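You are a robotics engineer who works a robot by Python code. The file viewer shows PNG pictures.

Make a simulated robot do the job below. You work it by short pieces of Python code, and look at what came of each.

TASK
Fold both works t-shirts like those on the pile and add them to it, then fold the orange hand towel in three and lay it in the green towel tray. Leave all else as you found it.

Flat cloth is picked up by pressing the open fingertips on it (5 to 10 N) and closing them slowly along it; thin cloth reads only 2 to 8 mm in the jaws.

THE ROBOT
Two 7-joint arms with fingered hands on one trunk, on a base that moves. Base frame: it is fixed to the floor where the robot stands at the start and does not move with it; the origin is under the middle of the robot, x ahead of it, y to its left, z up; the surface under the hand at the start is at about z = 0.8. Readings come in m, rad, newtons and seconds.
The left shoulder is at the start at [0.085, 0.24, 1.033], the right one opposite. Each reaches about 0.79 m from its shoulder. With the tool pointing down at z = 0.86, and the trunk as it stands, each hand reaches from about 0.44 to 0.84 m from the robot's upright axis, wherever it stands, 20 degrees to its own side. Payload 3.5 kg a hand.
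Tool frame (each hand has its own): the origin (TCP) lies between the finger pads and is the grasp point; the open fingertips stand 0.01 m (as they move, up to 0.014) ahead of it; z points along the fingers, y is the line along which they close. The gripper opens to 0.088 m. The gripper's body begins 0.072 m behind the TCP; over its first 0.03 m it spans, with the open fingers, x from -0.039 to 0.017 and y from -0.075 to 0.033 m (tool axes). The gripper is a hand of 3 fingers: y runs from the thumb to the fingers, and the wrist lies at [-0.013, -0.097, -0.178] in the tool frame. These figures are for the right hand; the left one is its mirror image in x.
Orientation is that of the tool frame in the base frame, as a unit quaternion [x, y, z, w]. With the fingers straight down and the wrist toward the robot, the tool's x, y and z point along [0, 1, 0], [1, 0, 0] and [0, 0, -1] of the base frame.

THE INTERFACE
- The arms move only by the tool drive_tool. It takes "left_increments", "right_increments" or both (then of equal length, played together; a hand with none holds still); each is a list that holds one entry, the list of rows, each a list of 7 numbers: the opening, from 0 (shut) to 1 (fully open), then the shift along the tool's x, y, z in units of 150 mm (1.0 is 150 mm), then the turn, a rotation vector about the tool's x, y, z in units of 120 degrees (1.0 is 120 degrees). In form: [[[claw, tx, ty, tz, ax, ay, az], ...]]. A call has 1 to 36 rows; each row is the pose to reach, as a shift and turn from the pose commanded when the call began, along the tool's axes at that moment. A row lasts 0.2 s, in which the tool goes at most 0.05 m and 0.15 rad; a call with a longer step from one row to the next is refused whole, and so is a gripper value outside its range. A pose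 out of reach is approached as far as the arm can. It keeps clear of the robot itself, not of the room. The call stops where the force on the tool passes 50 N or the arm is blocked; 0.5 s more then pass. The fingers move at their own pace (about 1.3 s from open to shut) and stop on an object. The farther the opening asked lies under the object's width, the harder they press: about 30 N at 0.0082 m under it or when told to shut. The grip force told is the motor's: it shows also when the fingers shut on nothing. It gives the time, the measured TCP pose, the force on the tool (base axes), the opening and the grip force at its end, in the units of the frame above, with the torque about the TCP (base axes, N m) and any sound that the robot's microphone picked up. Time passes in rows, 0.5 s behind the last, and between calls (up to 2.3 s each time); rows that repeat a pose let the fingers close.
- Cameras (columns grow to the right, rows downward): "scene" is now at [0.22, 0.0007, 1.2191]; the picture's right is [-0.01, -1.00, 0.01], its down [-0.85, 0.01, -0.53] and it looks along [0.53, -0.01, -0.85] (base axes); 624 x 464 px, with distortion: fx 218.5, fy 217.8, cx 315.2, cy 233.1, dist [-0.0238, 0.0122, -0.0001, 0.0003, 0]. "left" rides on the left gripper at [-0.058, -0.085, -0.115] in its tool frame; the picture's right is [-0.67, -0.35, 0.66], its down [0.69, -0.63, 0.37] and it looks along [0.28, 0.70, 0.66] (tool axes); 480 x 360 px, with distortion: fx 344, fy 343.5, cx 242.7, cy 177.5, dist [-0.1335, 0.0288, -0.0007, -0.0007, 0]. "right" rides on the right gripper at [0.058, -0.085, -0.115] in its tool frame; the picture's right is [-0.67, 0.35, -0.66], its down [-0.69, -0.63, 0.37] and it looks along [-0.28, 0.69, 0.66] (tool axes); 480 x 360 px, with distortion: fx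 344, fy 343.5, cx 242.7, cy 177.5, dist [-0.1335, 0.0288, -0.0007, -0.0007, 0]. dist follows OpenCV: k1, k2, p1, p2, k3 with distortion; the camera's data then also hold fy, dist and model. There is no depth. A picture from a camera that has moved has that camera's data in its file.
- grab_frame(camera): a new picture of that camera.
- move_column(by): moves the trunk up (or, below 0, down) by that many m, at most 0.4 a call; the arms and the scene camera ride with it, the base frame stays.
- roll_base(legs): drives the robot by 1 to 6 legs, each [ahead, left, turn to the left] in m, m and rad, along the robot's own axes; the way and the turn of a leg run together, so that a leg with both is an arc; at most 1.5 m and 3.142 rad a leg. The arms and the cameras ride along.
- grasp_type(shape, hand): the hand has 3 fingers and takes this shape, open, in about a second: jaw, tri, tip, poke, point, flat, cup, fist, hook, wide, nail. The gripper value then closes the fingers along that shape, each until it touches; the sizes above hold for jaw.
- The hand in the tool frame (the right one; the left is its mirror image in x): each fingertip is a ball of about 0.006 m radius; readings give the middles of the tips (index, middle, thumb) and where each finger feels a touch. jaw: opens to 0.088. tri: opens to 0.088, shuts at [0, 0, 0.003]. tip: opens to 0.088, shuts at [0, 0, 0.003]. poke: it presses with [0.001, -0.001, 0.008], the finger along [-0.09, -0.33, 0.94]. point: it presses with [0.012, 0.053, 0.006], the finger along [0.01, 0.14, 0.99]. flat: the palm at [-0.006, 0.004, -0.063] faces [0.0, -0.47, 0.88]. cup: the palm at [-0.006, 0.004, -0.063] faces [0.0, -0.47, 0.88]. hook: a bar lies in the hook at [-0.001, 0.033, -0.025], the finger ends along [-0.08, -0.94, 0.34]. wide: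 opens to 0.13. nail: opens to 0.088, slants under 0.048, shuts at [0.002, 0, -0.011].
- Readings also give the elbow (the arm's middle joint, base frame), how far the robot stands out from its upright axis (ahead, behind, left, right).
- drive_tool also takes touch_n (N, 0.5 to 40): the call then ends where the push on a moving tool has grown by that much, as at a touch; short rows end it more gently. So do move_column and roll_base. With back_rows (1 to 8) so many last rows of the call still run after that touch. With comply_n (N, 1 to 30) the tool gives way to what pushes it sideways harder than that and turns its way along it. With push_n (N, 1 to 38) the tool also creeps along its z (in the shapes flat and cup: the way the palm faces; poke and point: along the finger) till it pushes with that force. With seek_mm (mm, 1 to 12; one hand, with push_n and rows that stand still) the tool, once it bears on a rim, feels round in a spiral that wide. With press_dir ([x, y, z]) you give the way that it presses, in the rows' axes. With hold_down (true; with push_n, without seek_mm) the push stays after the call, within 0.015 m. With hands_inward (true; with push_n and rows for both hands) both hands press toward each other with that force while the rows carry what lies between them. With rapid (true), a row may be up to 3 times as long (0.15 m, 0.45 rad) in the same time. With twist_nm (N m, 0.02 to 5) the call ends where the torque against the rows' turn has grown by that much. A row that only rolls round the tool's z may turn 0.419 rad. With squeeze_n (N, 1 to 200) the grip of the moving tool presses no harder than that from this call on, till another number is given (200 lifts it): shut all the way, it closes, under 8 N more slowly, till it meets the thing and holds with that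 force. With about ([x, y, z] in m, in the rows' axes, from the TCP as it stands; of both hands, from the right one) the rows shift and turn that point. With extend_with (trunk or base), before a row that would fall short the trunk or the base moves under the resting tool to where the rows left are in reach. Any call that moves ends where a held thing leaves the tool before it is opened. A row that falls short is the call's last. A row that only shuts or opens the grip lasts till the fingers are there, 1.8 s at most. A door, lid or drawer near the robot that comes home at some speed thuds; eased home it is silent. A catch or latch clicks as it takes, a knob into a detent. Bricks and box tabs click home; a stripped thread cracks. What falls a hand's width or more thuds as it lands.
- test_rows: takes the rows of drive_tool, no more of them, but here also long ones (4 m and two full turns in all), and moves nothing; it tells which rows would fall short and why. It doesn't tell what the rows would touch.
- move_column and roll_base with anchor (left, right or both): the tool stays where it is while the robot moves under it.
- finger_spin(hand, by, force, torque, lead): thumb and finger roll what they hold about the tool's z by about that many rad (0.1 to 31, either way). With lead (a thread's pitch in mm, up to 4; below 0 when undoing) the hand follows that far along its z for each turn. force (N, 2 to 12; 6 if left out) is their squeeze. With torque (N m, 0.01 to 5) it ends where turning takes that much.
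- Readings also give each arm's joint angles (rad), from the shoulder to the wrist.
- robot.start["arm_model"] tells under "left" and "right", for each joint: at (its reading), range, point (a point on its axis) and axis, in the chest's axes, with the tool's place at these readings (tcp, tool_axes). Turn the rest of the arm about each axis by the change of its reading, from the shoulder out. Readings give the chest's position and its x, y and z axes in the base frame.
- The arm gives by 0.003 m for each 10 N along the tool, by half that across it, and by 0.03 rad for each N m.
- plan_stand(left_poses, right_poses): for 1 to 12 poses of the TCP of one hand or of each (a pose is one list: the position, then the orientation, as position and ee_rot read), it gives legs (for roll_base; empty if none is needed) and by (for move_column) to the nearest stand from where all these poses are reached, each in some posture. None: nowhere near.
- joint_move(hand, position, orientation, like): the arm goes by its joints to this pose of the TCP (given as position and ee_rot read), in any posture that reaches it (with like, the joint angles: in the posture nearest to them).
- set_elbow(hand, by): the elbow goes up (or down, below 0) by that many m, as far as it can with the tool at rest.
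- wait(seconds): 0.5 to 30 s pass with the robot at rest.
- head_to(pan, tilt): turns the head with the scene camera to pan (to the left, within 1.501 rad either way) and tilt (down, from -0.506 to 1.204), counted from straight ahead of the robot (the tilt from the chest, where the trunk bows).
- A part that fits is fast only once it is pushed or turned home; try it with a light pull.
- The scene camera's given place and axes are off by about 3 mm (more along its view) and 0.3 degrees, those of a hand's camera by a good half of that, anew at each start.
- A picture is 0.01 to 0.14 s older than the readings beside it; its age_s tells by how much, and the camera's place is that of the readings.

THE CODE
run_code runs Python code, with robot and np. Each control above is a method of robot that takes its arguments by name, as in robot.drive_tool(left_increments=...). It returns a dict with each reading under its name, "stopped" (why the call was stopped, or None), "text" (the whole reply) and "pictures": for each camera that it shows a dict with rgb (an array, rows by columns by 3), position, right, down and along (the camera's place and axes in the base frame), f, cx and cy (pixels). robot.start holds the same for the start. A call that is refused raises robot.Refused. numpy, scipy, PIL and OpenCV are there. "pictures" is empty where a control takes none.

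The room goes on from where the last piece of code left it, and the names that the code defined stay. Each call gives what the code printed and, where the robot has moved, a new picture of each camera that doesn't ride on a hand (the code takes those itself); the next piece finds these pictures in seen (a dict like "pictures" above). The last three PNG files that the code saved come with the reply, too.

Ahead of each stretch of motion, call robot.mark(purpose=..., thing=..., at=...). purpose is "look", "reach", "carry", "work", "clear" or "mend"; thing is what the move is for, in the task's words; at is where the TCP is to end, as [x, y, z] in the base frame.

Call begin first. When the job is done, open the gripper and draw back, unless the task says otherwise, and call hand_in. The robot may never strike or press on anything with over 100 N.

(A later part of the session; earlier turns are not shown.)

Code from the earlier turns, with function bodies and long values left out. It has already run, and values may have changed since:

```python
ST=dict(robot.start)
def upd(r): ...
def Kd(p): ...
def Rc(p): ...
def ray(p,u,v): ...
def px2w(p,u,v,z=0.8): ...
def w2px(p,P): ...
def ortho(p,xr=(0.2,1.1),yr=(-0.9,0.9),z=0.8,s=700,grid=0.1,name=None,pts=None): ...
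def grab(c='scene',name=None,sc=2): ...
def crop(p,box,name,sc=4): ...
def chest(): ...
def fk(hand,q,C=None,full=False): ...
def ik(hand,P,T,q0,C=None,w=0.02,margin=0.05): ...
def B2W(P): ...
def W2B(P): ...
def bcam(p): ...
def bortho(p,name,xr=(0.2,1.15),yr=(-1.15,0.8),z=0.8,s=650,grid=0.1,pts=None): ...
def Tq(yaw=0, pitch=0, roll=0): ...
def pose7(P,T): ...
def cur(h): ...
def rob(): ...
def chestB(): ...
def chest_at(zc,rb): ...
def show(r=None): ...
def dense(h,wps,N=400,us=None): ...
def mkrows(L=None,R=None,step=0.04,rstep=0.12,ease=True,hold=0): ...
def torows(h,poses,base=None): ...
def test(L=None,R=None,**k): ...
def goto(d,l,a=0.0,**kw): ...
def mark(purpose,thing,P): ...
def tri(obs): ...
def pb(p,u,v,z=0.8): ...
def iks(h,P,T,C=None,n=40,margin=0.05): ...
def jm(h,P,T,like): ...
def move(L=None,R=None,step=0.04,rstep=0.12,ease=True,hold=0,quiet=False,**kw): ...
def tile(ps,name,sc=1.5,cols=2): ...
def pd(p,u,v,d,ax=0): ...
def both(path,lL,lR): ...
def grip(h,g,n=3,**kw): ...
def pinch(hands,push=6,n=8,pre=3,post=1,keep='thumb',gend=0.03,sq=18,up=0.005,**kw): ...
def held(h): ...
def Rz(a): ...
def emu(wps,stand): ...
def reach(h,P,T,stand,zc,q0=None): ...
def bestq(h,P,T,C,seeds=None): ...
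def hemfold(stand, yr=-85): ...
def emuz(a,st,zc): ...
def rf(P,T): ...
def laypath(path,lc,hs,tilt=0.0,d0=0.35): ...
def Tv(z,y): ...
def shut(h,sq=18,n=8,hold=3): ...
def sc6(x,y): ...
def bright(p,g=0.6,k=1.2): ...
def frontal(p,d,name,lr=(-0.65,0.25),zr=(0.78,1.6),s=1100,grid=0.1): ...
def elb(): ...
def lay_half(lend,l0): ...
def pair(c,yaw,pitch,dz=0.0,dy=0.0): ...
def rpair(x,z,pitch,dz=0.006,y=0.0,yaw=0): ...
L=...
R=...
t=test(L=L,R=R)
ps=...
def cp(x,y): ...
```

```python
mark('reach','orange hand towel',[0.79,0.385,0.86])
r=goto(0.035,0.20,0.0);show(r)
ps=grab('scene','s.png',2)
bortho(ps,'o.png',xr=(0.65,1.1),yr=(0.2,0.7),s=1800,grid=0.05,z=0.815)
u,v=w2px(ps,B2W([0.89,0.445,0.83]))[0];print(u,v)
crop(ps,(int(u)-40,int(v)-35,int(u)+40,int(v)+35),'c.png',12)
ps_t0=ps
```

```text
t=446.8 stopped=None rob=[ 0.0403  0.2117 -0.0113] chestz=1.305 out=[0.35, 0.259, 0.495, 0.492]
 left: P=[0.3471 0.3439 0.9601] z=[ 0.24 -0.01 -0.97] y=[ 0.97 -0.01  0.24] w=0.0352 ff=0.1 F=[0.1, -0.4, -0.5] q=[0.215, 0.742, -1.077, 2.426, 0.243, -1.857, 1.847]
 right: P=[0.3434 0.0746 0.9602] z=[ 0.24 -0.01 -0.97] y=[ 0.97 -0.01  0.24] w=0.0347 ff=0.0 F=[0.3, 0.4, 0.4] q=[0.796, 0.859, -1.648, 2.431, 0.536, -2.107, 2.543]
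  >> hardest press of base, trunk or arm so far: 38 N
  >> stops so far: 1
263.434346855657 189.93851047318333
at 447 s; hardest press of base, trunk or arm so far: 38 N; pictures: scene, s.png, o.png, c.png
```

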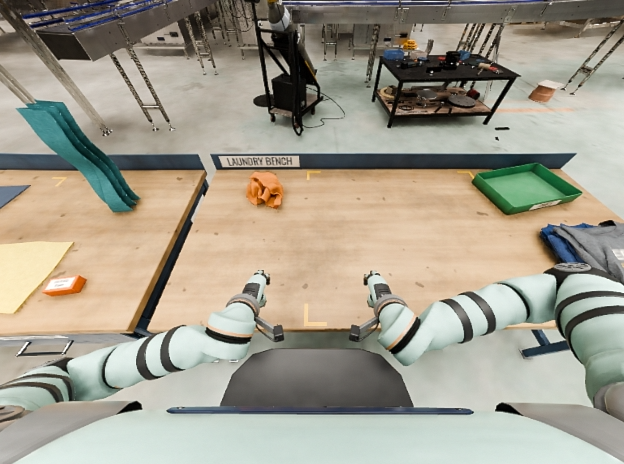

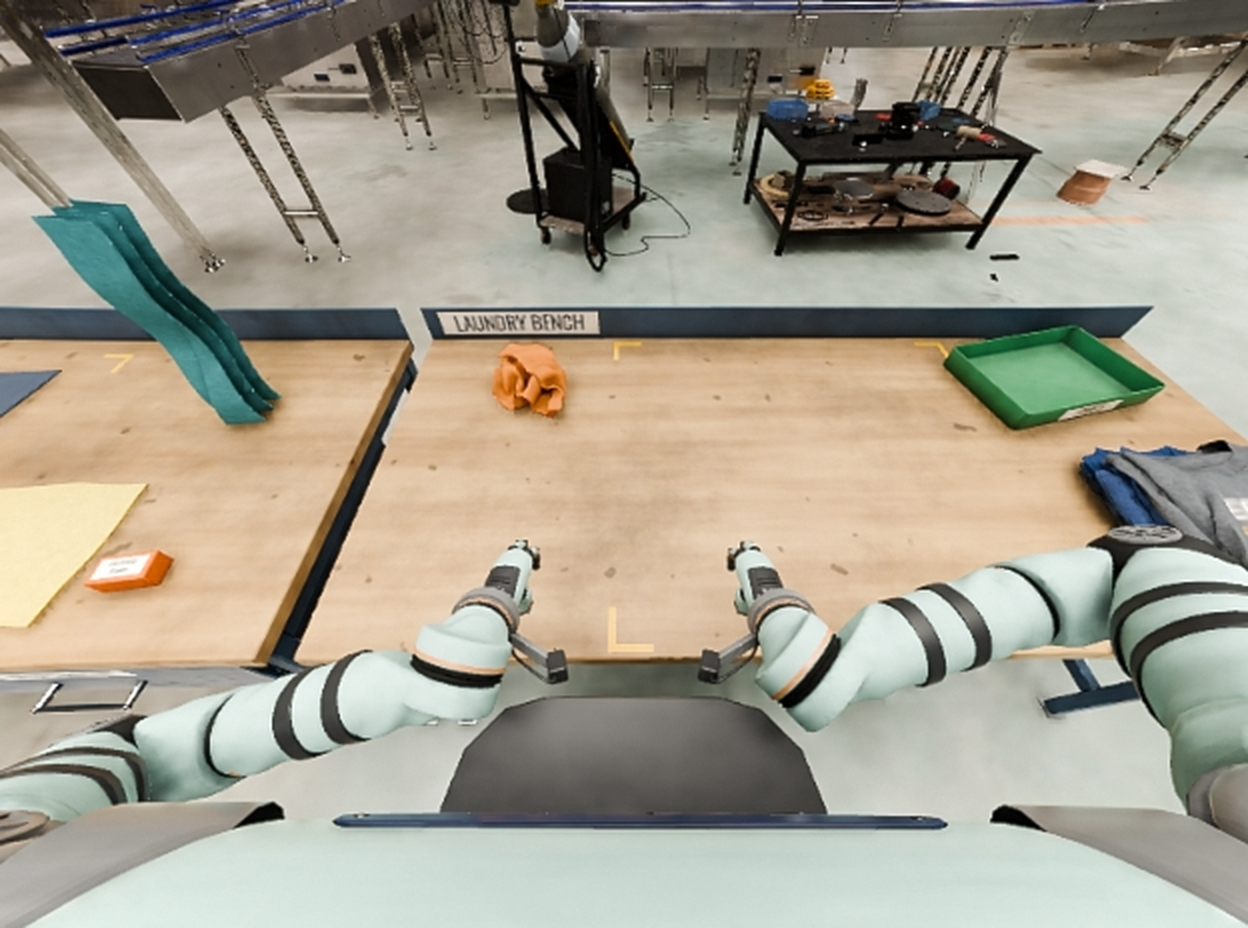

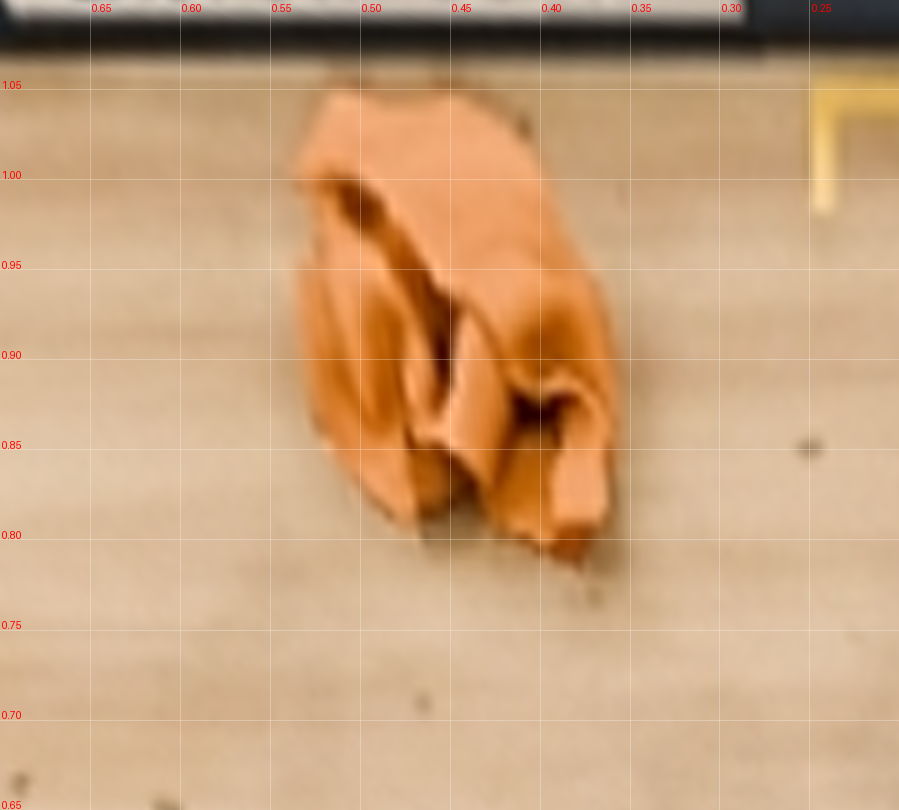

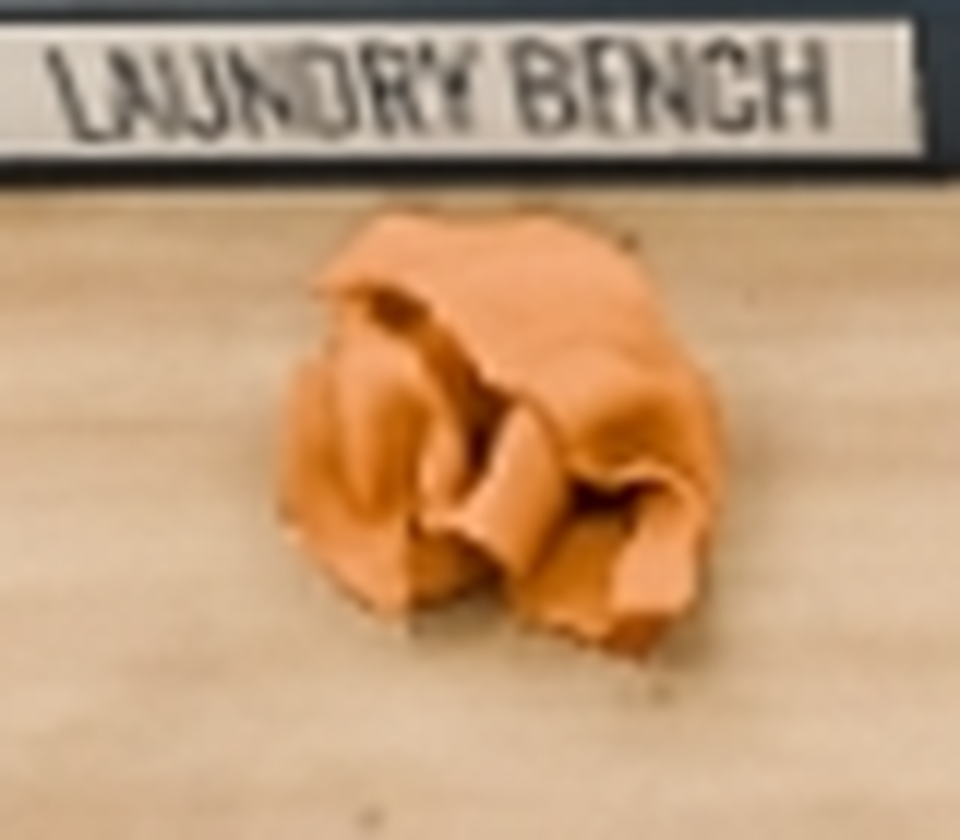

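```python
L=[([0.52,0.38,1.09],Tq(0,20),0.6),([0.715,0.405,1.17],Tq(0,22),0.75)]
R=[([0.50,0.03,1.10],Tq(0,20),0.5),([0.69,-0.01,1.22],Tq(0,25),0.6)]
t=test(L=L,R=R)
if 'every row' in t['text']:
    mark('reach','orange hand towel',[0.79,0.385,0.86])
    r=move(L=L,R=R,step=0.045);print(elb())
    pl_a=grab('left')
    if not r['bad']:
        r=upd(robot.move_column(by=-0.23));show(r);print(elb())
    ps=grab('scene','s.png',2);pl=grab('left');pr=grab('right');tile([pl_a,pl],'t.png',sc=1.8)
```

```text
14 rows: every row is in reach
left fingertips at the last pose, as now bent (base frame): [[0.698, 0.462, 1.177], [0.698, 0.476, 1.177], [0.654, 0.463, 1.16]]
right fingertips at the last pose, as now bent (base frame): [[0.71, 0.056, 1.228], [0.712, 0.042, 1.228], [0.668, 0.047, 1.209]]
t=450.5 stopped=None rob=[ 0.0403  0.2113 -0.0113] chestz=1.305 out=[0.72, 0.259, 0.452, 0.494]
 left: P=[0.7143 0.4042 1.1708] z=[ 0.38 -0.   -0.93] y=[ 0.93 -0.    0.38] w=0.0642 ff=0.1 F=[0.1, -0.8, 1.1] q=[1.047, 0.717, -0.668, 1.443, 0.833, -1.297, 1.157]
 right: P=[ 0.6889 -0.0113  1.2206] z=[ 0.43  0.   -0.9 ] y=[ 0.9  -0.01  0.43] w=0.0514 ff=0.0 F=[-1.0, 0.1, -0.1] q=[1.485, 1.082, -1.361, 1.618, 0.979, -1.031, 1.534]
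  >> left joints allow a turn about the tool's z of: [1.571, -1.745]
  >> right joints allow a turn about the tool's z of: [1.396, -0.524]
  >> hardest press of base, trunk or arm so far: 38 N
  >> stops so far: 1
[[0.333, 0.583, 1.224], [0.308, -0.214, 1.363]]
t=453.9 stopped=None rob=[ 0.0403  0.2113 -0.0113] chestz=1.065 out=[0.718, 0.259, 0.43, 0.525]
 left: P=[0.7117 0.4037 0.9429] z=[ 0.37  0.   -0.93] y=[ 0.93 -0.    0.37] w=0.0642 ff=0.0 F=[-0.4, 0.1, -0.2] q=[1.016, 0.611, -0.246, 1.806, 0.831, -1.726, 1.114]
 right: P=[ 0.6881 -0.0123  0.9926] z=[ 0.43  0.   -0.9 ] y=[ 0.9  -0.    0.43] w=0.0514 ff=0.1 F=[0.3, 0.9, 0.7] q=[1.267, 1.141, -0.7, 1.941, 1.051, -1.485, 1.477]
  >> hardest press of base, trunk or arm so far: 38 N
  >> stops so far: 1
[[0.376, 0.563, 0.903], [0.351, -0.245, 1.035]]
at 454 s; hardest press of base, trunk or arm so far: 38 N; pictures: scene, s.png, t.png
```

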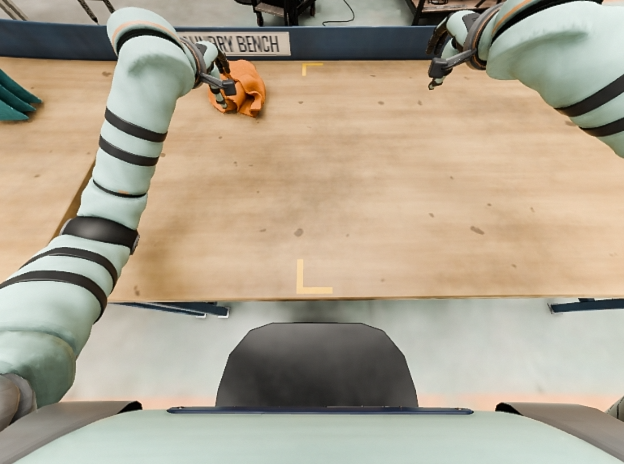

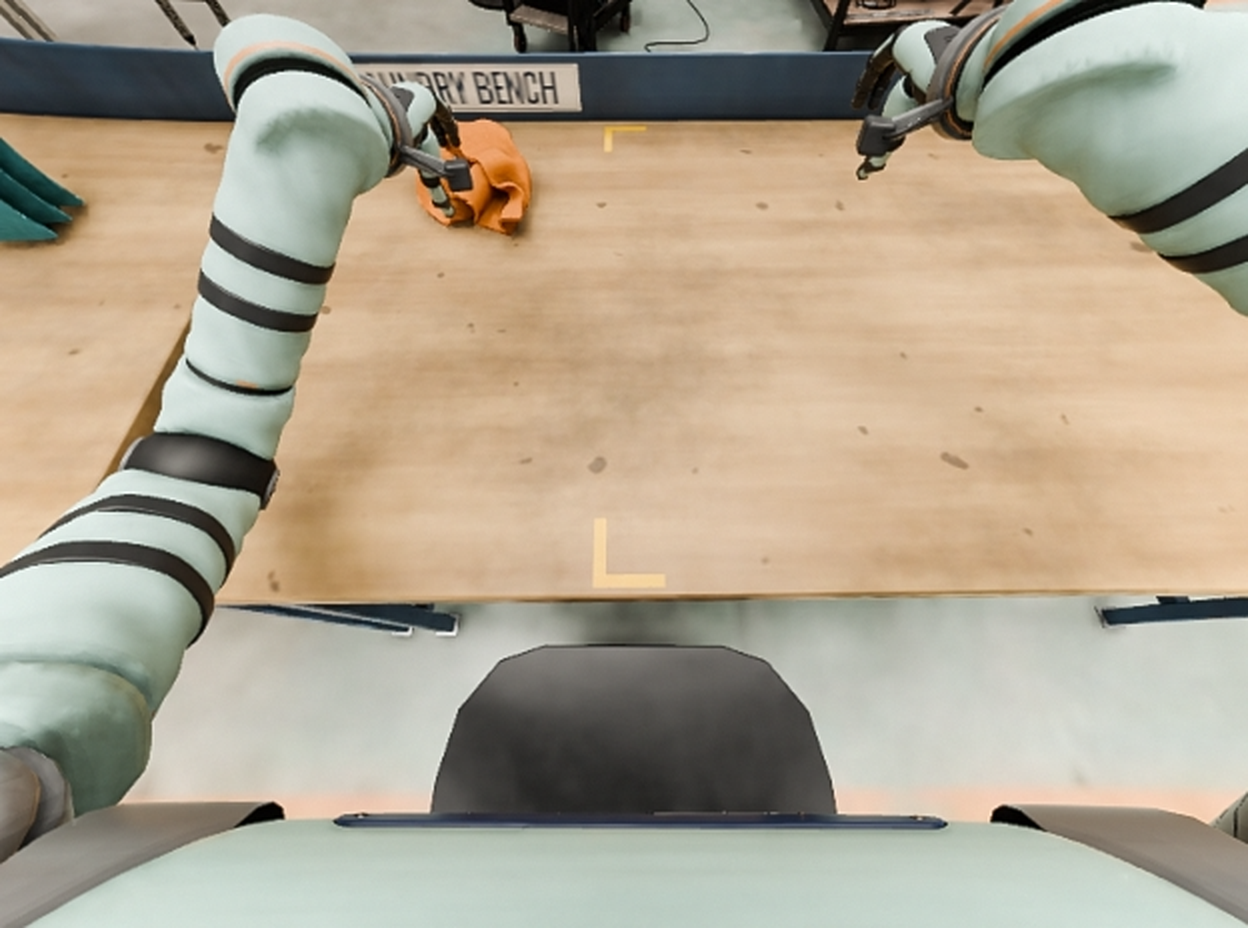

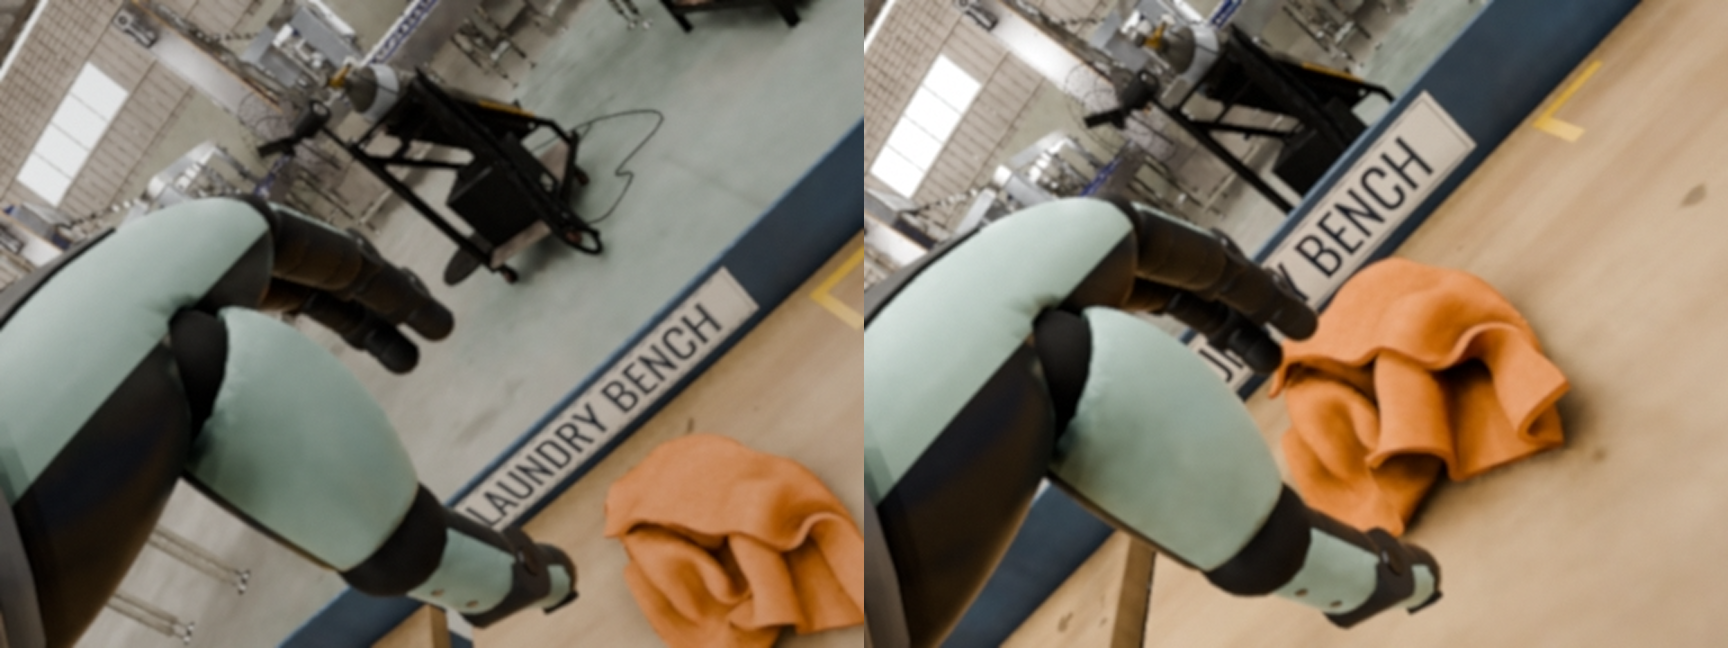

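```python
crop(pl,(210,130,410,310),'c.png',5.5)
crop(ps,(200,50,280,125),'c2.png',12)
bortho(pl,'o.png',xr=(0.72,1.02),yr=(0.3,0.6),s=3200,grid=0.02,z=0.82)
```

```text
at 454 s; hardest press of base, trunk or arm so far: 38 N; pictures: c.png, c2.png, o.png
```

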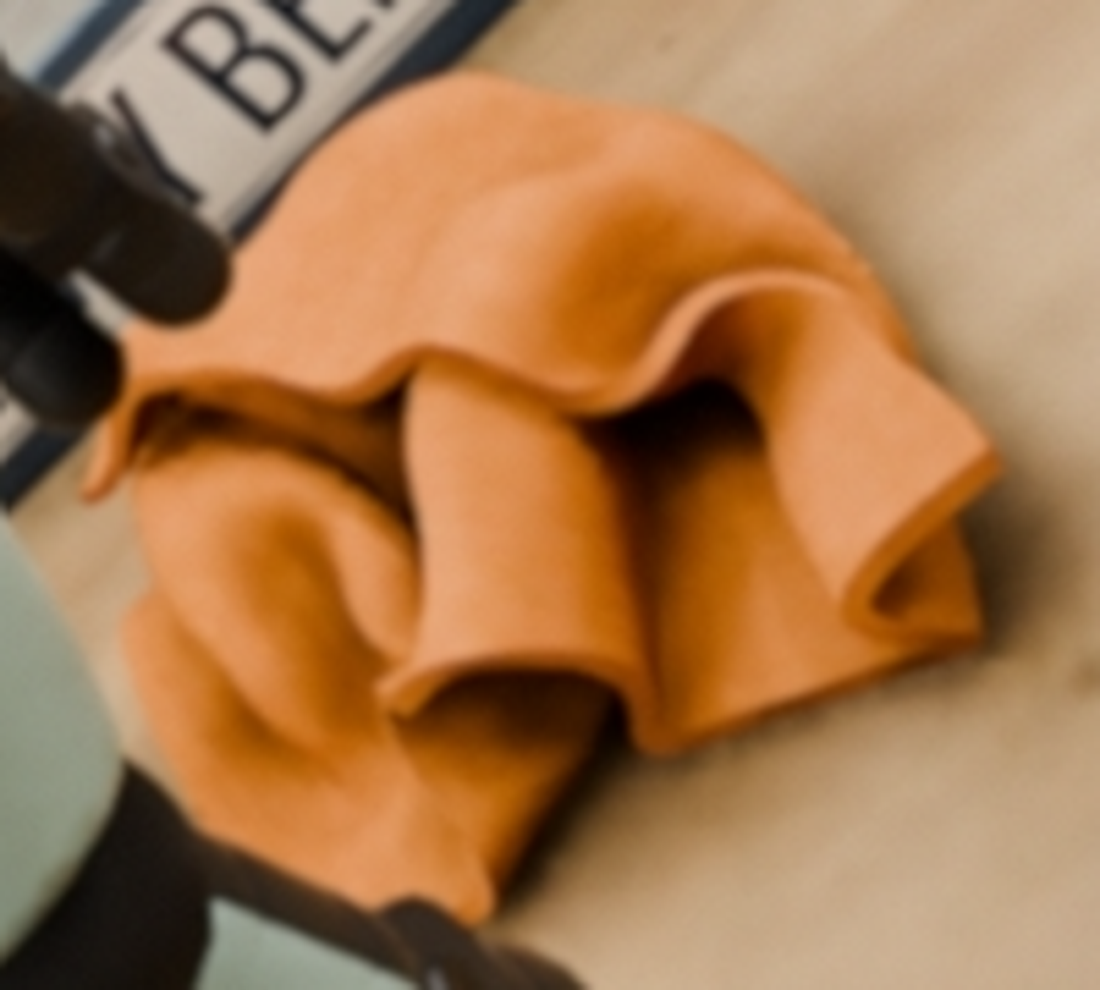

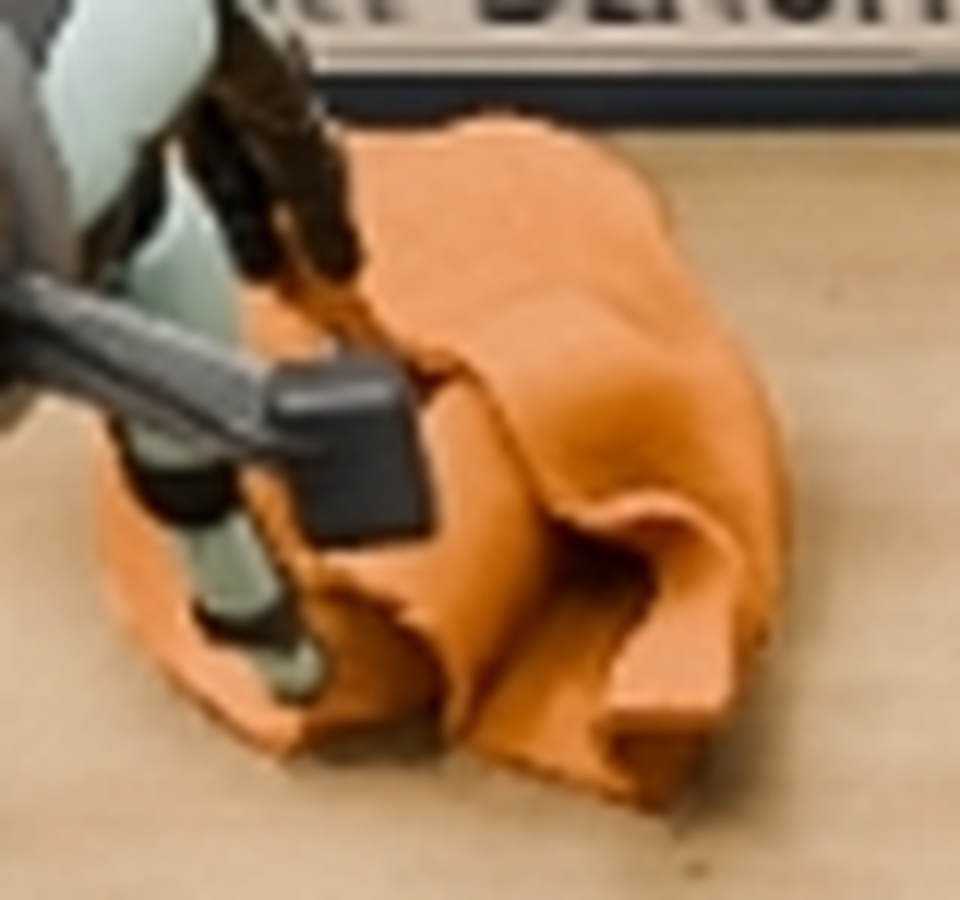

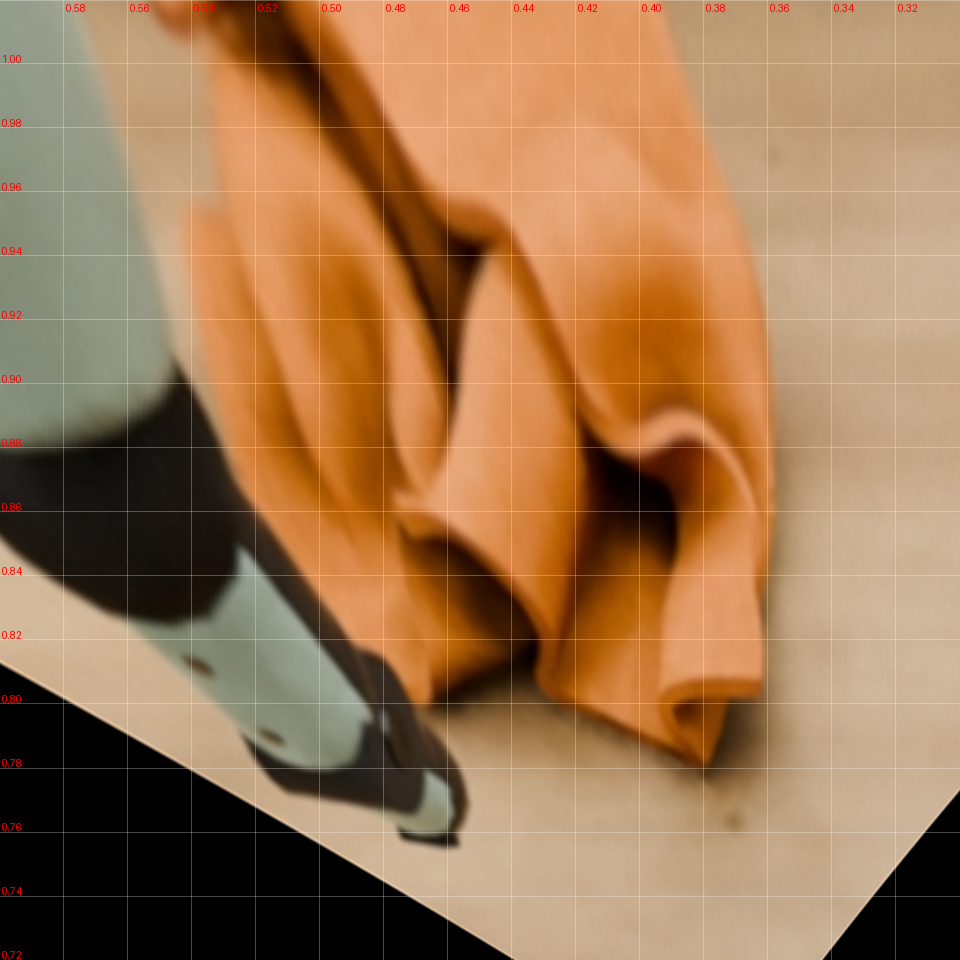

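```python
def c1(x,y): return (210+x/5.5-0.5,130+y/5.5-0.5)
def c2(x,y): return (200+x/12-0.5,50+y/12-0.5)
def c0(x,y): return (223+x/12-0.5,154+y/12-0.5)
pts={'A':((388,692),(310,572),(420,520)),'arch':((560,662),(400,605),(470,535)),'valley':((660,748),(458,738),(512,592)),'tip':((975,635),(655,808),(640,658)),'bend':((850,610),(605,715),(612,605)),'B':((995,460),(725,712),(690,612)),'hump':((790,278),(660,500),(630,475)),'dip':((600,410),(585,520),(570,470))}
X={}
for k,(a,b,c) in pts.items():
    X[k],e=tri([(pl,*c1(*a)),(ps,*c2(*b)),(ps_t0,*c0(*c))]);print(k,X[k],e)
ks=['A','arch','valley','tip','bend','B']
print(sum(np.linalg.norm(X[a]-X[b]) for a,b in zip(ks,ks[1:])))
print(tri([(pl,*c1(90,492)),(pl_a,607/1.8,535/1.8),(ps_t0,*c0(318,288))]))
print(tri([(pl,*c1(388,692)),(pl_a,735/1.8,627/1.8)]))
```

```text
A [0.8304 0.4586 0.8437] [1.1, 1.0, 0.4]
arch [0.8371 0.4419 0.8267] [7.6, 1.8, 1.0]
valley [0.8265 0.4343 0.8047] [4.9, 0.3, 0.8]
tip [0.7896 0.3799 0.8123] [1.8, 0.6, 0.1]
bend [0.7946 0.3881 0.8314] [6.2, 1.1, 0.4]
B [0.7944 0.3598 0.8317] [3.4, 1.1, 0.2]
hump [0.8269 0.3716 0.8609] [11.6, 1.1, 2.3]
dip [0.8902 0.4124 0.8157] [1.2, 2.0, 1.1]
0.16618298151450742
(array([0.9624, 0.5222, 0.8458]), [0.7, 0.6, 0.3])
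(array([0.8334, 0.4628, 0.8402]), [1.8, 1.4])
at 454 s; hardest press of base, trunk or arm so far: 38 N; pictures: none, as the robot has not moved
```

```python
def Tl(yaw,lean,az=0):
    z=[np.sin(np.radians(lean))*np.cos(np.radians(az)),np.sin(np.radians(lean))*np.sin(np.radians(az)),-np.cos(np.radians(lean))]
    y=np.array([np.cos(np.radians(yaw)),np.sin(np.radians(yaw)),0.0]);return Tv(z,y)
PB=np.array([0.803,0.376,0.824])
for yaw,lean in [(-80,35),(-72,35),(-72,42),(-62,42)]:
    T=Tl(yaw,lean,0)
    L=[(PB-0.09*T[:,2]+[0,0,0.02],Tl(yaw*0.75,lean*0.9,0),0.62),(PB-0.04*T[:,2],T,0.56),(PB,T,0.56)]
    print(yaw,lean,T[:,1].round(2));t=test(L=L)
    if 'every row' in t['text']: break
else: raise SystemExit
mark('reach','orange hand towel',PB)
r=move(L=L[:2],step=0.03);print(elb())
pl=grab('left','t.png',2.2);ps=grab('scene');crop(ps,(190,40,300,140),'c2.png',9)
```

```text
-80 35 [ 0.12 -0.99  0.08]
15 rows: every row is in reach
left fingertips at the last pose, as now bent (base frame): [[0.775, 0.408, 0.82], [0.786, 0.41, 0.828], [0.762, 0.485, 0.817]]
t=457.4 stopped=None rob=[ 0.0403  0.2113 -0.0113] chestz=1.066 out=[0.763, 0.259, 0.422, 0.524]
 left: P=[0.7837 0.3752 0.8537] z=[ 0.58  0.   -0.82] y=[ 0.12 -0.99  0.08] w=0.0492 ff=0.1 F=[0.8, -0.8, 0.2] q=[1.199, 0.646, -0.433, 1.089, 1.639, -1.175, -1.025]
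 right: P=[ 0.6888 -0.0121  0.9898] z=[ 0.43  0.   -0.9 ] y=[ 0.9  -0.01  0.43] w=0.0514 ff=0.1 F=[-0.7, -0.2, 0.7] q=[1.265, 1.141, -0.702, 1.939, 1.049, -1.482, 1.475]
  >> left joints allow a turn about the tool's z of: [0.873, -2.443]
  >> hardest press of base, trunk or arm so far: 38 N
  >> stops so far: 1
[[0.405, 0.555, 0.949], [0.353, -0.243, 1.034]]
at 457 s; hardest press of base, trunk or arm so far: 38 N; pictures: scene, t.png, c2.png
```

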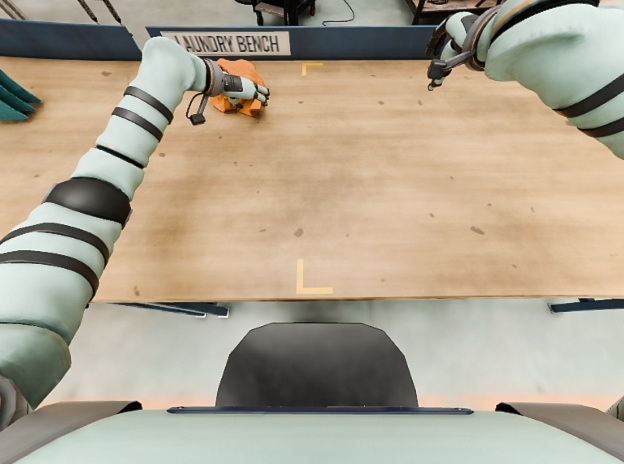

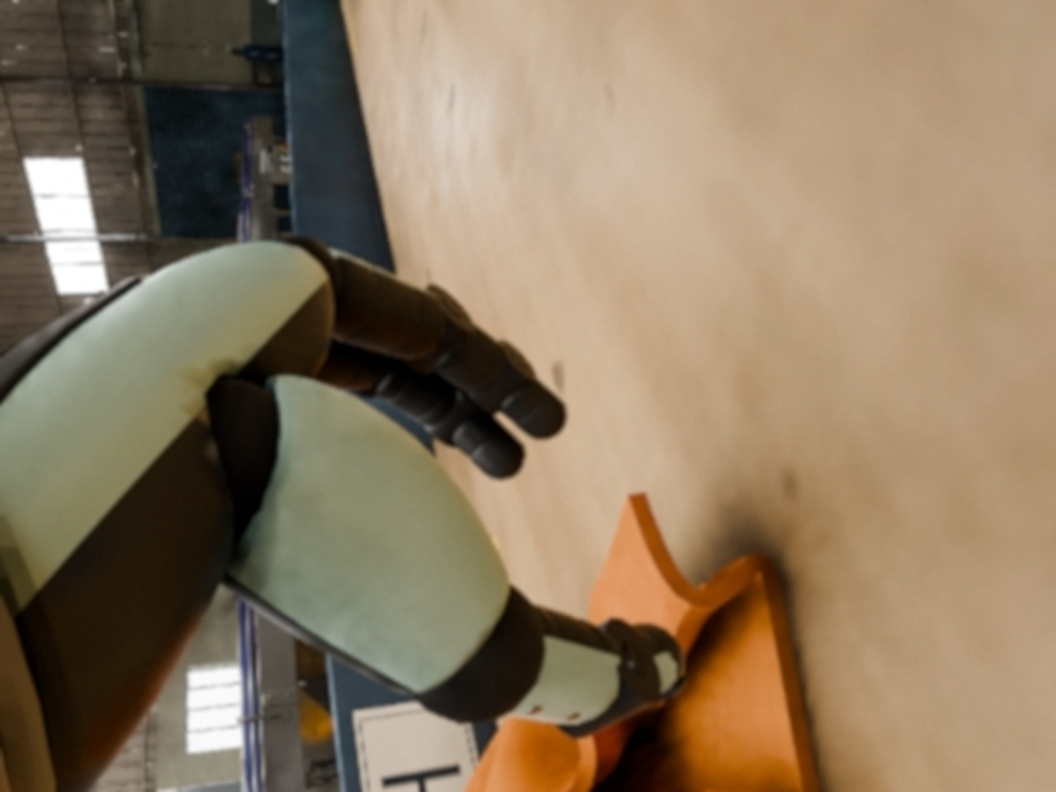

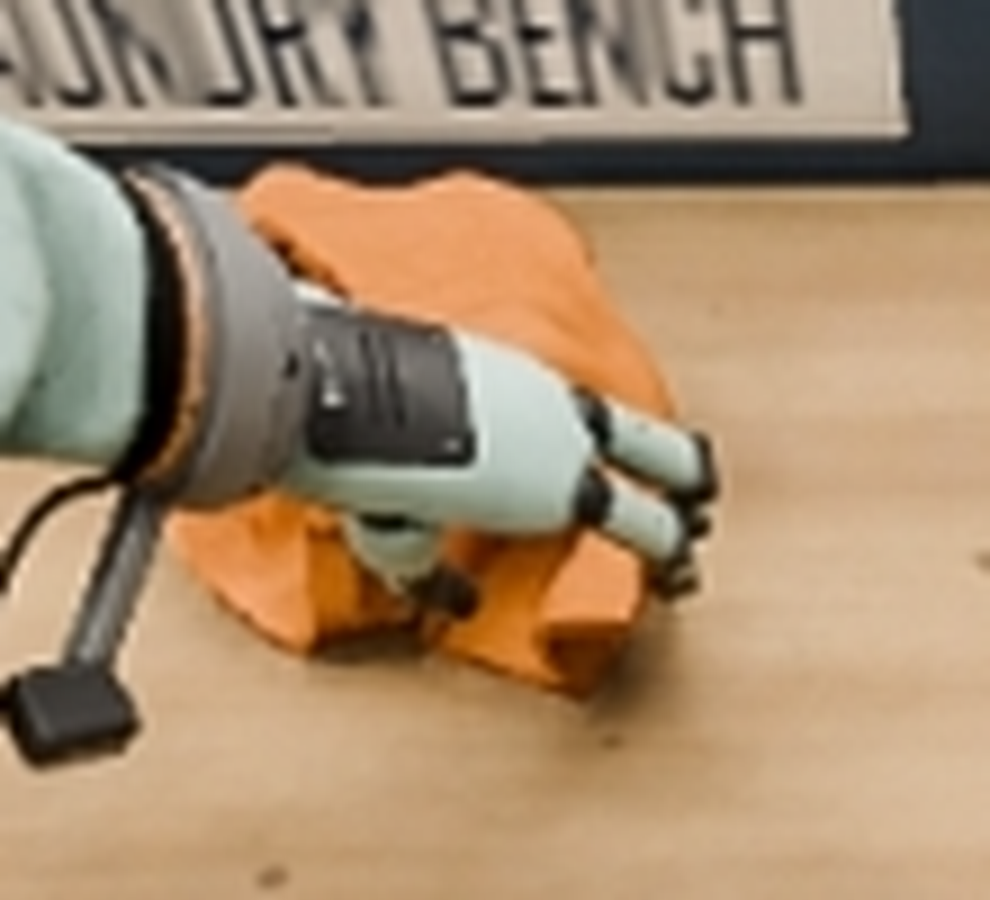

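```python
Bp,e=tri([(pl,636/2.2,496/2.2),(ps_t0,*c0(690,612)),(ps,190+628/9-0.5,40+628/9-0.5)]);print(Bp,e)
Tp,e=tri([(pl,762/2.2,560/2.2),(ps_t0,*c0(640,658)),(ps,190+582/9-0.5,40+692/9-0.5)]);print(Tp,e)
Cp,e=tri([(pl,697/2.2,598/2.2),(ps_t0,*c0(612,605)),(ps,190+540/9-0.5,40+628/9-0.5)]);print(Cp,e)
PB=np.array([Bp[0]+0.014,(Bp[1]+Cp[1])/2+0.001,0.823]);print(PB)
L=[(PB,T,0.54)]
t=test(L=L)
if 'every row' in t['text']:
    r=move(L=L,step=0.015)
    if not r['bad']:
        mark('work','orange hand towel',PB)
        shut('left',18)
pl=grab('left','t.png',2.2);ps=grab('scene');crop(ps,(190,40,300,140),'c2.png',9)
```

```text
[0.7954 0.3598 0.8305] [1.1, 0.2, 0.5]
[0.7963 0.3808 0.8063] [2.8, 0.3, 1.0]
[0.7989 0.3879 0.8275] [7.7, 0.4, 0.8]
[0.8094 0.3749 0.823 ]
2 rows: every row is in reach
left fingertips at the last pose, as now bent (base frame): [[0.776, 0.414, 0.821], [0.787, 0.417, 0.829], [0.767, 0.476, 0.82]]
t=458.7 stopped=None rob=[ 0.0403  0.2113 -0.0113] chestz=1.066 out=[0.79, 0.259, 0.386, 0.525]
 left: P=[0.8092 0.3758 0.8229] z=[ 0.57 -0.   -0.82] y=[ 0.12 -0.99  0.08] w=0.0478 ff=0.1 F=[0.5, 0.1, 0.7] q=[1.271, 0.546, -0.407, 0.805, 1.665, -1.127, -1.253]
 right: P=[ 0.6888 -0.0121  0.9897] z=[ 0.43  0.   -0.9 ] y=[ 0.9  -0.01  0.43] w=0.0514 ff=0.1 F=[-0.2, 0.4, -0.6] q=[1.265, 1.141, -0.702, 1.939, 1.049, -1.482, 1.477]
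  >> left joints allow a turn about the tool's z of: [0.349, -3.142]
  >> hardest press of base, trunk or arm so far: 38 N
  >> stops so far: 1
left: w=0.0 ff=17.8 gap=0.0140 tips=[[-0.0055, 0.0033, 0.0036], [0.0071, 0.0042, 0.004], [-0.0001, -0.0102, 0.0028]] None
at 462 s; hardest press of base, trunk or arm so far: 38 N; pictures: scene, t.png, c2.png
```

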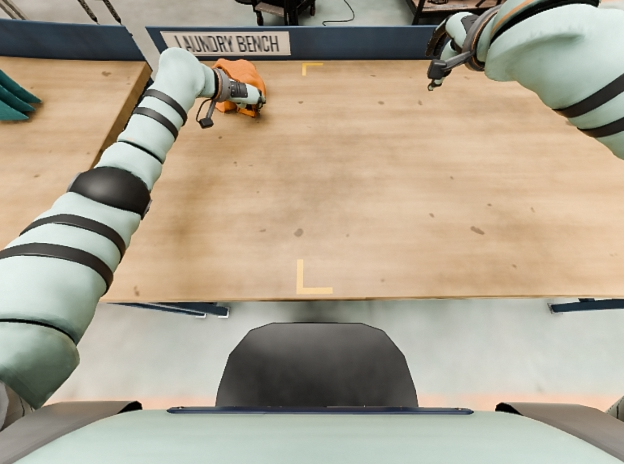

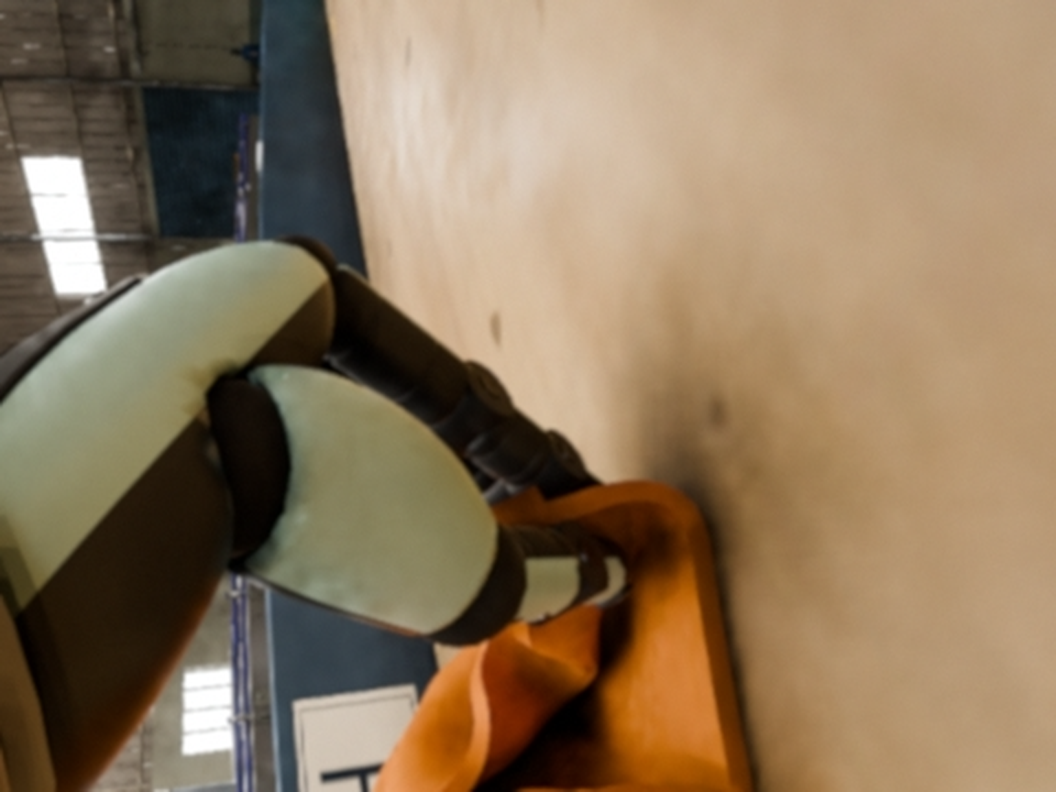

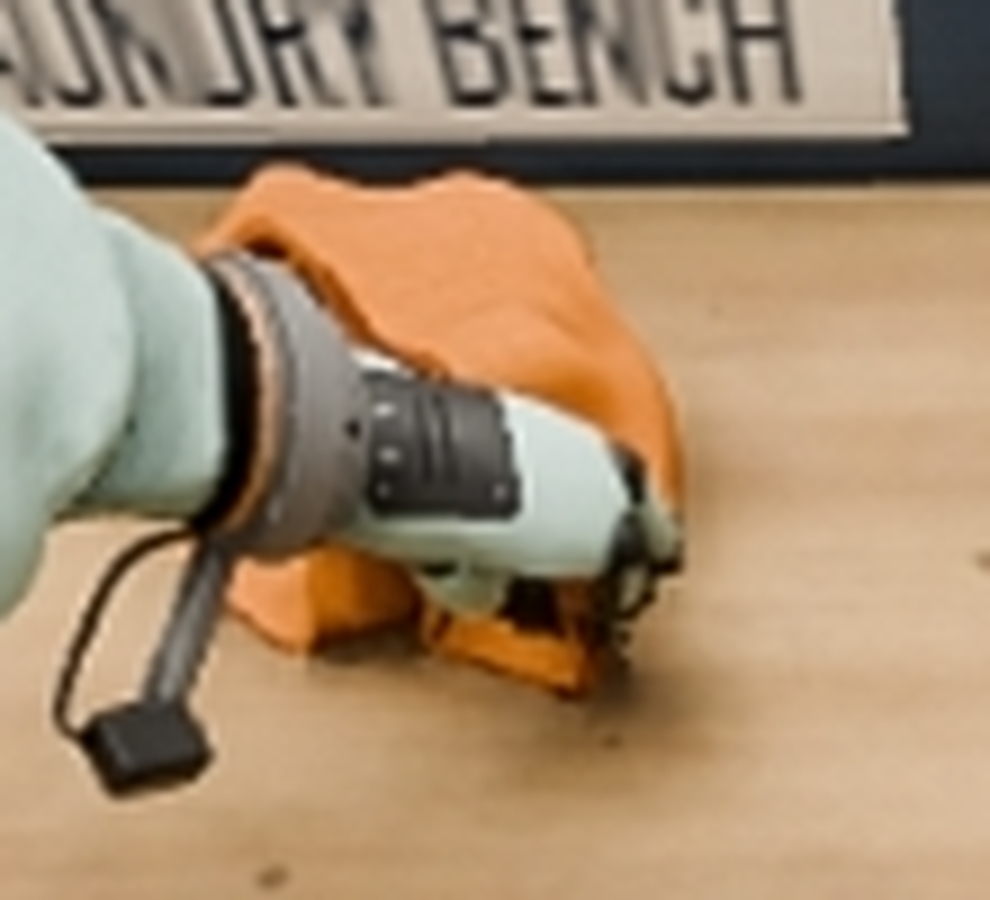

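```python
L=[([0.795,0.376,0.87],Tl(-78,35)),([0.765,0.372,0.97],Tl(-66,35))]
t=test(L=L)
if 'every row' in t['text']:
    mark('carry','orange hand towel',[0.60,0.32,1.36])
    r=move(L=L,step=0.035);print(elb(),held('left'))
    if not r['bad']:
        r=upd(robot.move_column(by=0.26));show(r);print(elb(),held('left'))
ps=grab('scene','s.png',2);pl=grab('left');pr=grab('right');tile([pl,pr],'t.png',sc=1.5)
```

```text
5 rows: every row is in reach
left fingertips at the last pose, as now bent (base frame): [[0.728, 0.433, 0.966], [0.737, 0.437, 0.973], [0.726, 0.447, 0.967]]
t=463.6 stopped=None rob=[ 0.0403  0.2113 -0.0113] chestz=1.066 out=[0.739, 0.259, 0.453, 0.524]
 left: P=[0.7637 0.3711 0.9708] z=[ 0.57 -0.   -0.82] y=[ 0.28 -0.94  0.2 ] w=0.0 ff=17.9 F=[-0.6, -0.3, -1.1] q=[1.276, 0.782, -0.417, 1.353, 1.593, -1.25, -0.531]
 right: P=[ 0.6889 -0.0118  0.9895] z=[ 0.43  0.   -0.9 ] y=[ 0.9  -0.    0.43] w=0.0514 ff=0.0 F=[0.6, 0.4, -0.6] q=[1.265, 1.14, -0.702, 1.937, 1.049, -1.482, 1.475]
  >> left joints allow a turn about the tool's z of: [1.222, -3.316]
  >> hardest press of base, trunk or arm so far: 38 N
  >> stops so far: 1
[[0.403, 0.582, 0.988], [0.35, -0.245, 1.033]] left: w=0.0 ff=17.9 gap=0.0140 tips=[[-0.0055, 0.0033, 0.0036], [0.0071, 0.0042, 0.004], [-0.0001, -0.0102, 0.0028]]
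t=467.5 stopped=None rob=[ 0.0403  0.2113 -0.0113] chestz=1.336 out=[0.74, 0.259, 0.37, 0.471]
 left: P=[0.7646 0.3732 1.2297] z=[ 0.57 -0.   -0.82] y=[ 0.28 -0.94  0.2 ] w=0.0 ff=17.5 F=[0.6, 0.5, -0.9] q=[1.246, 0.482, -0.326, 0.754, 1.559, -1.201, -0.946]
 right: P=[ 0.6907 -0.0115  1.2487] z=[ 0.42 -0.   -0.91] y=[ 0.91 -0.    0.42] w=0.0514 ff=0.0 F=[0.0, -0.7, -0.4] q=[1.011, 0.773, -0.553, 1.574, 0.89, -1.395, 1.134]
  >> hardest press of base, trunk or arm so far: 38 N
  >> stops so far: 1
[[0.365, 0.508, 1.293], [0.314, -0.184, 1.261]] left: w=0.0 ff=17.5 gap=0.0140 tips=[[-0.0055, 0.0033, 0.0036], [0.0071, 0.0042, 0.004], [-0.0001, -0.0102, 0.0028]]
at 469 s; hardest press of base, trunk or arm so far: 38 N; pictures: scene, s.png, t.png
```

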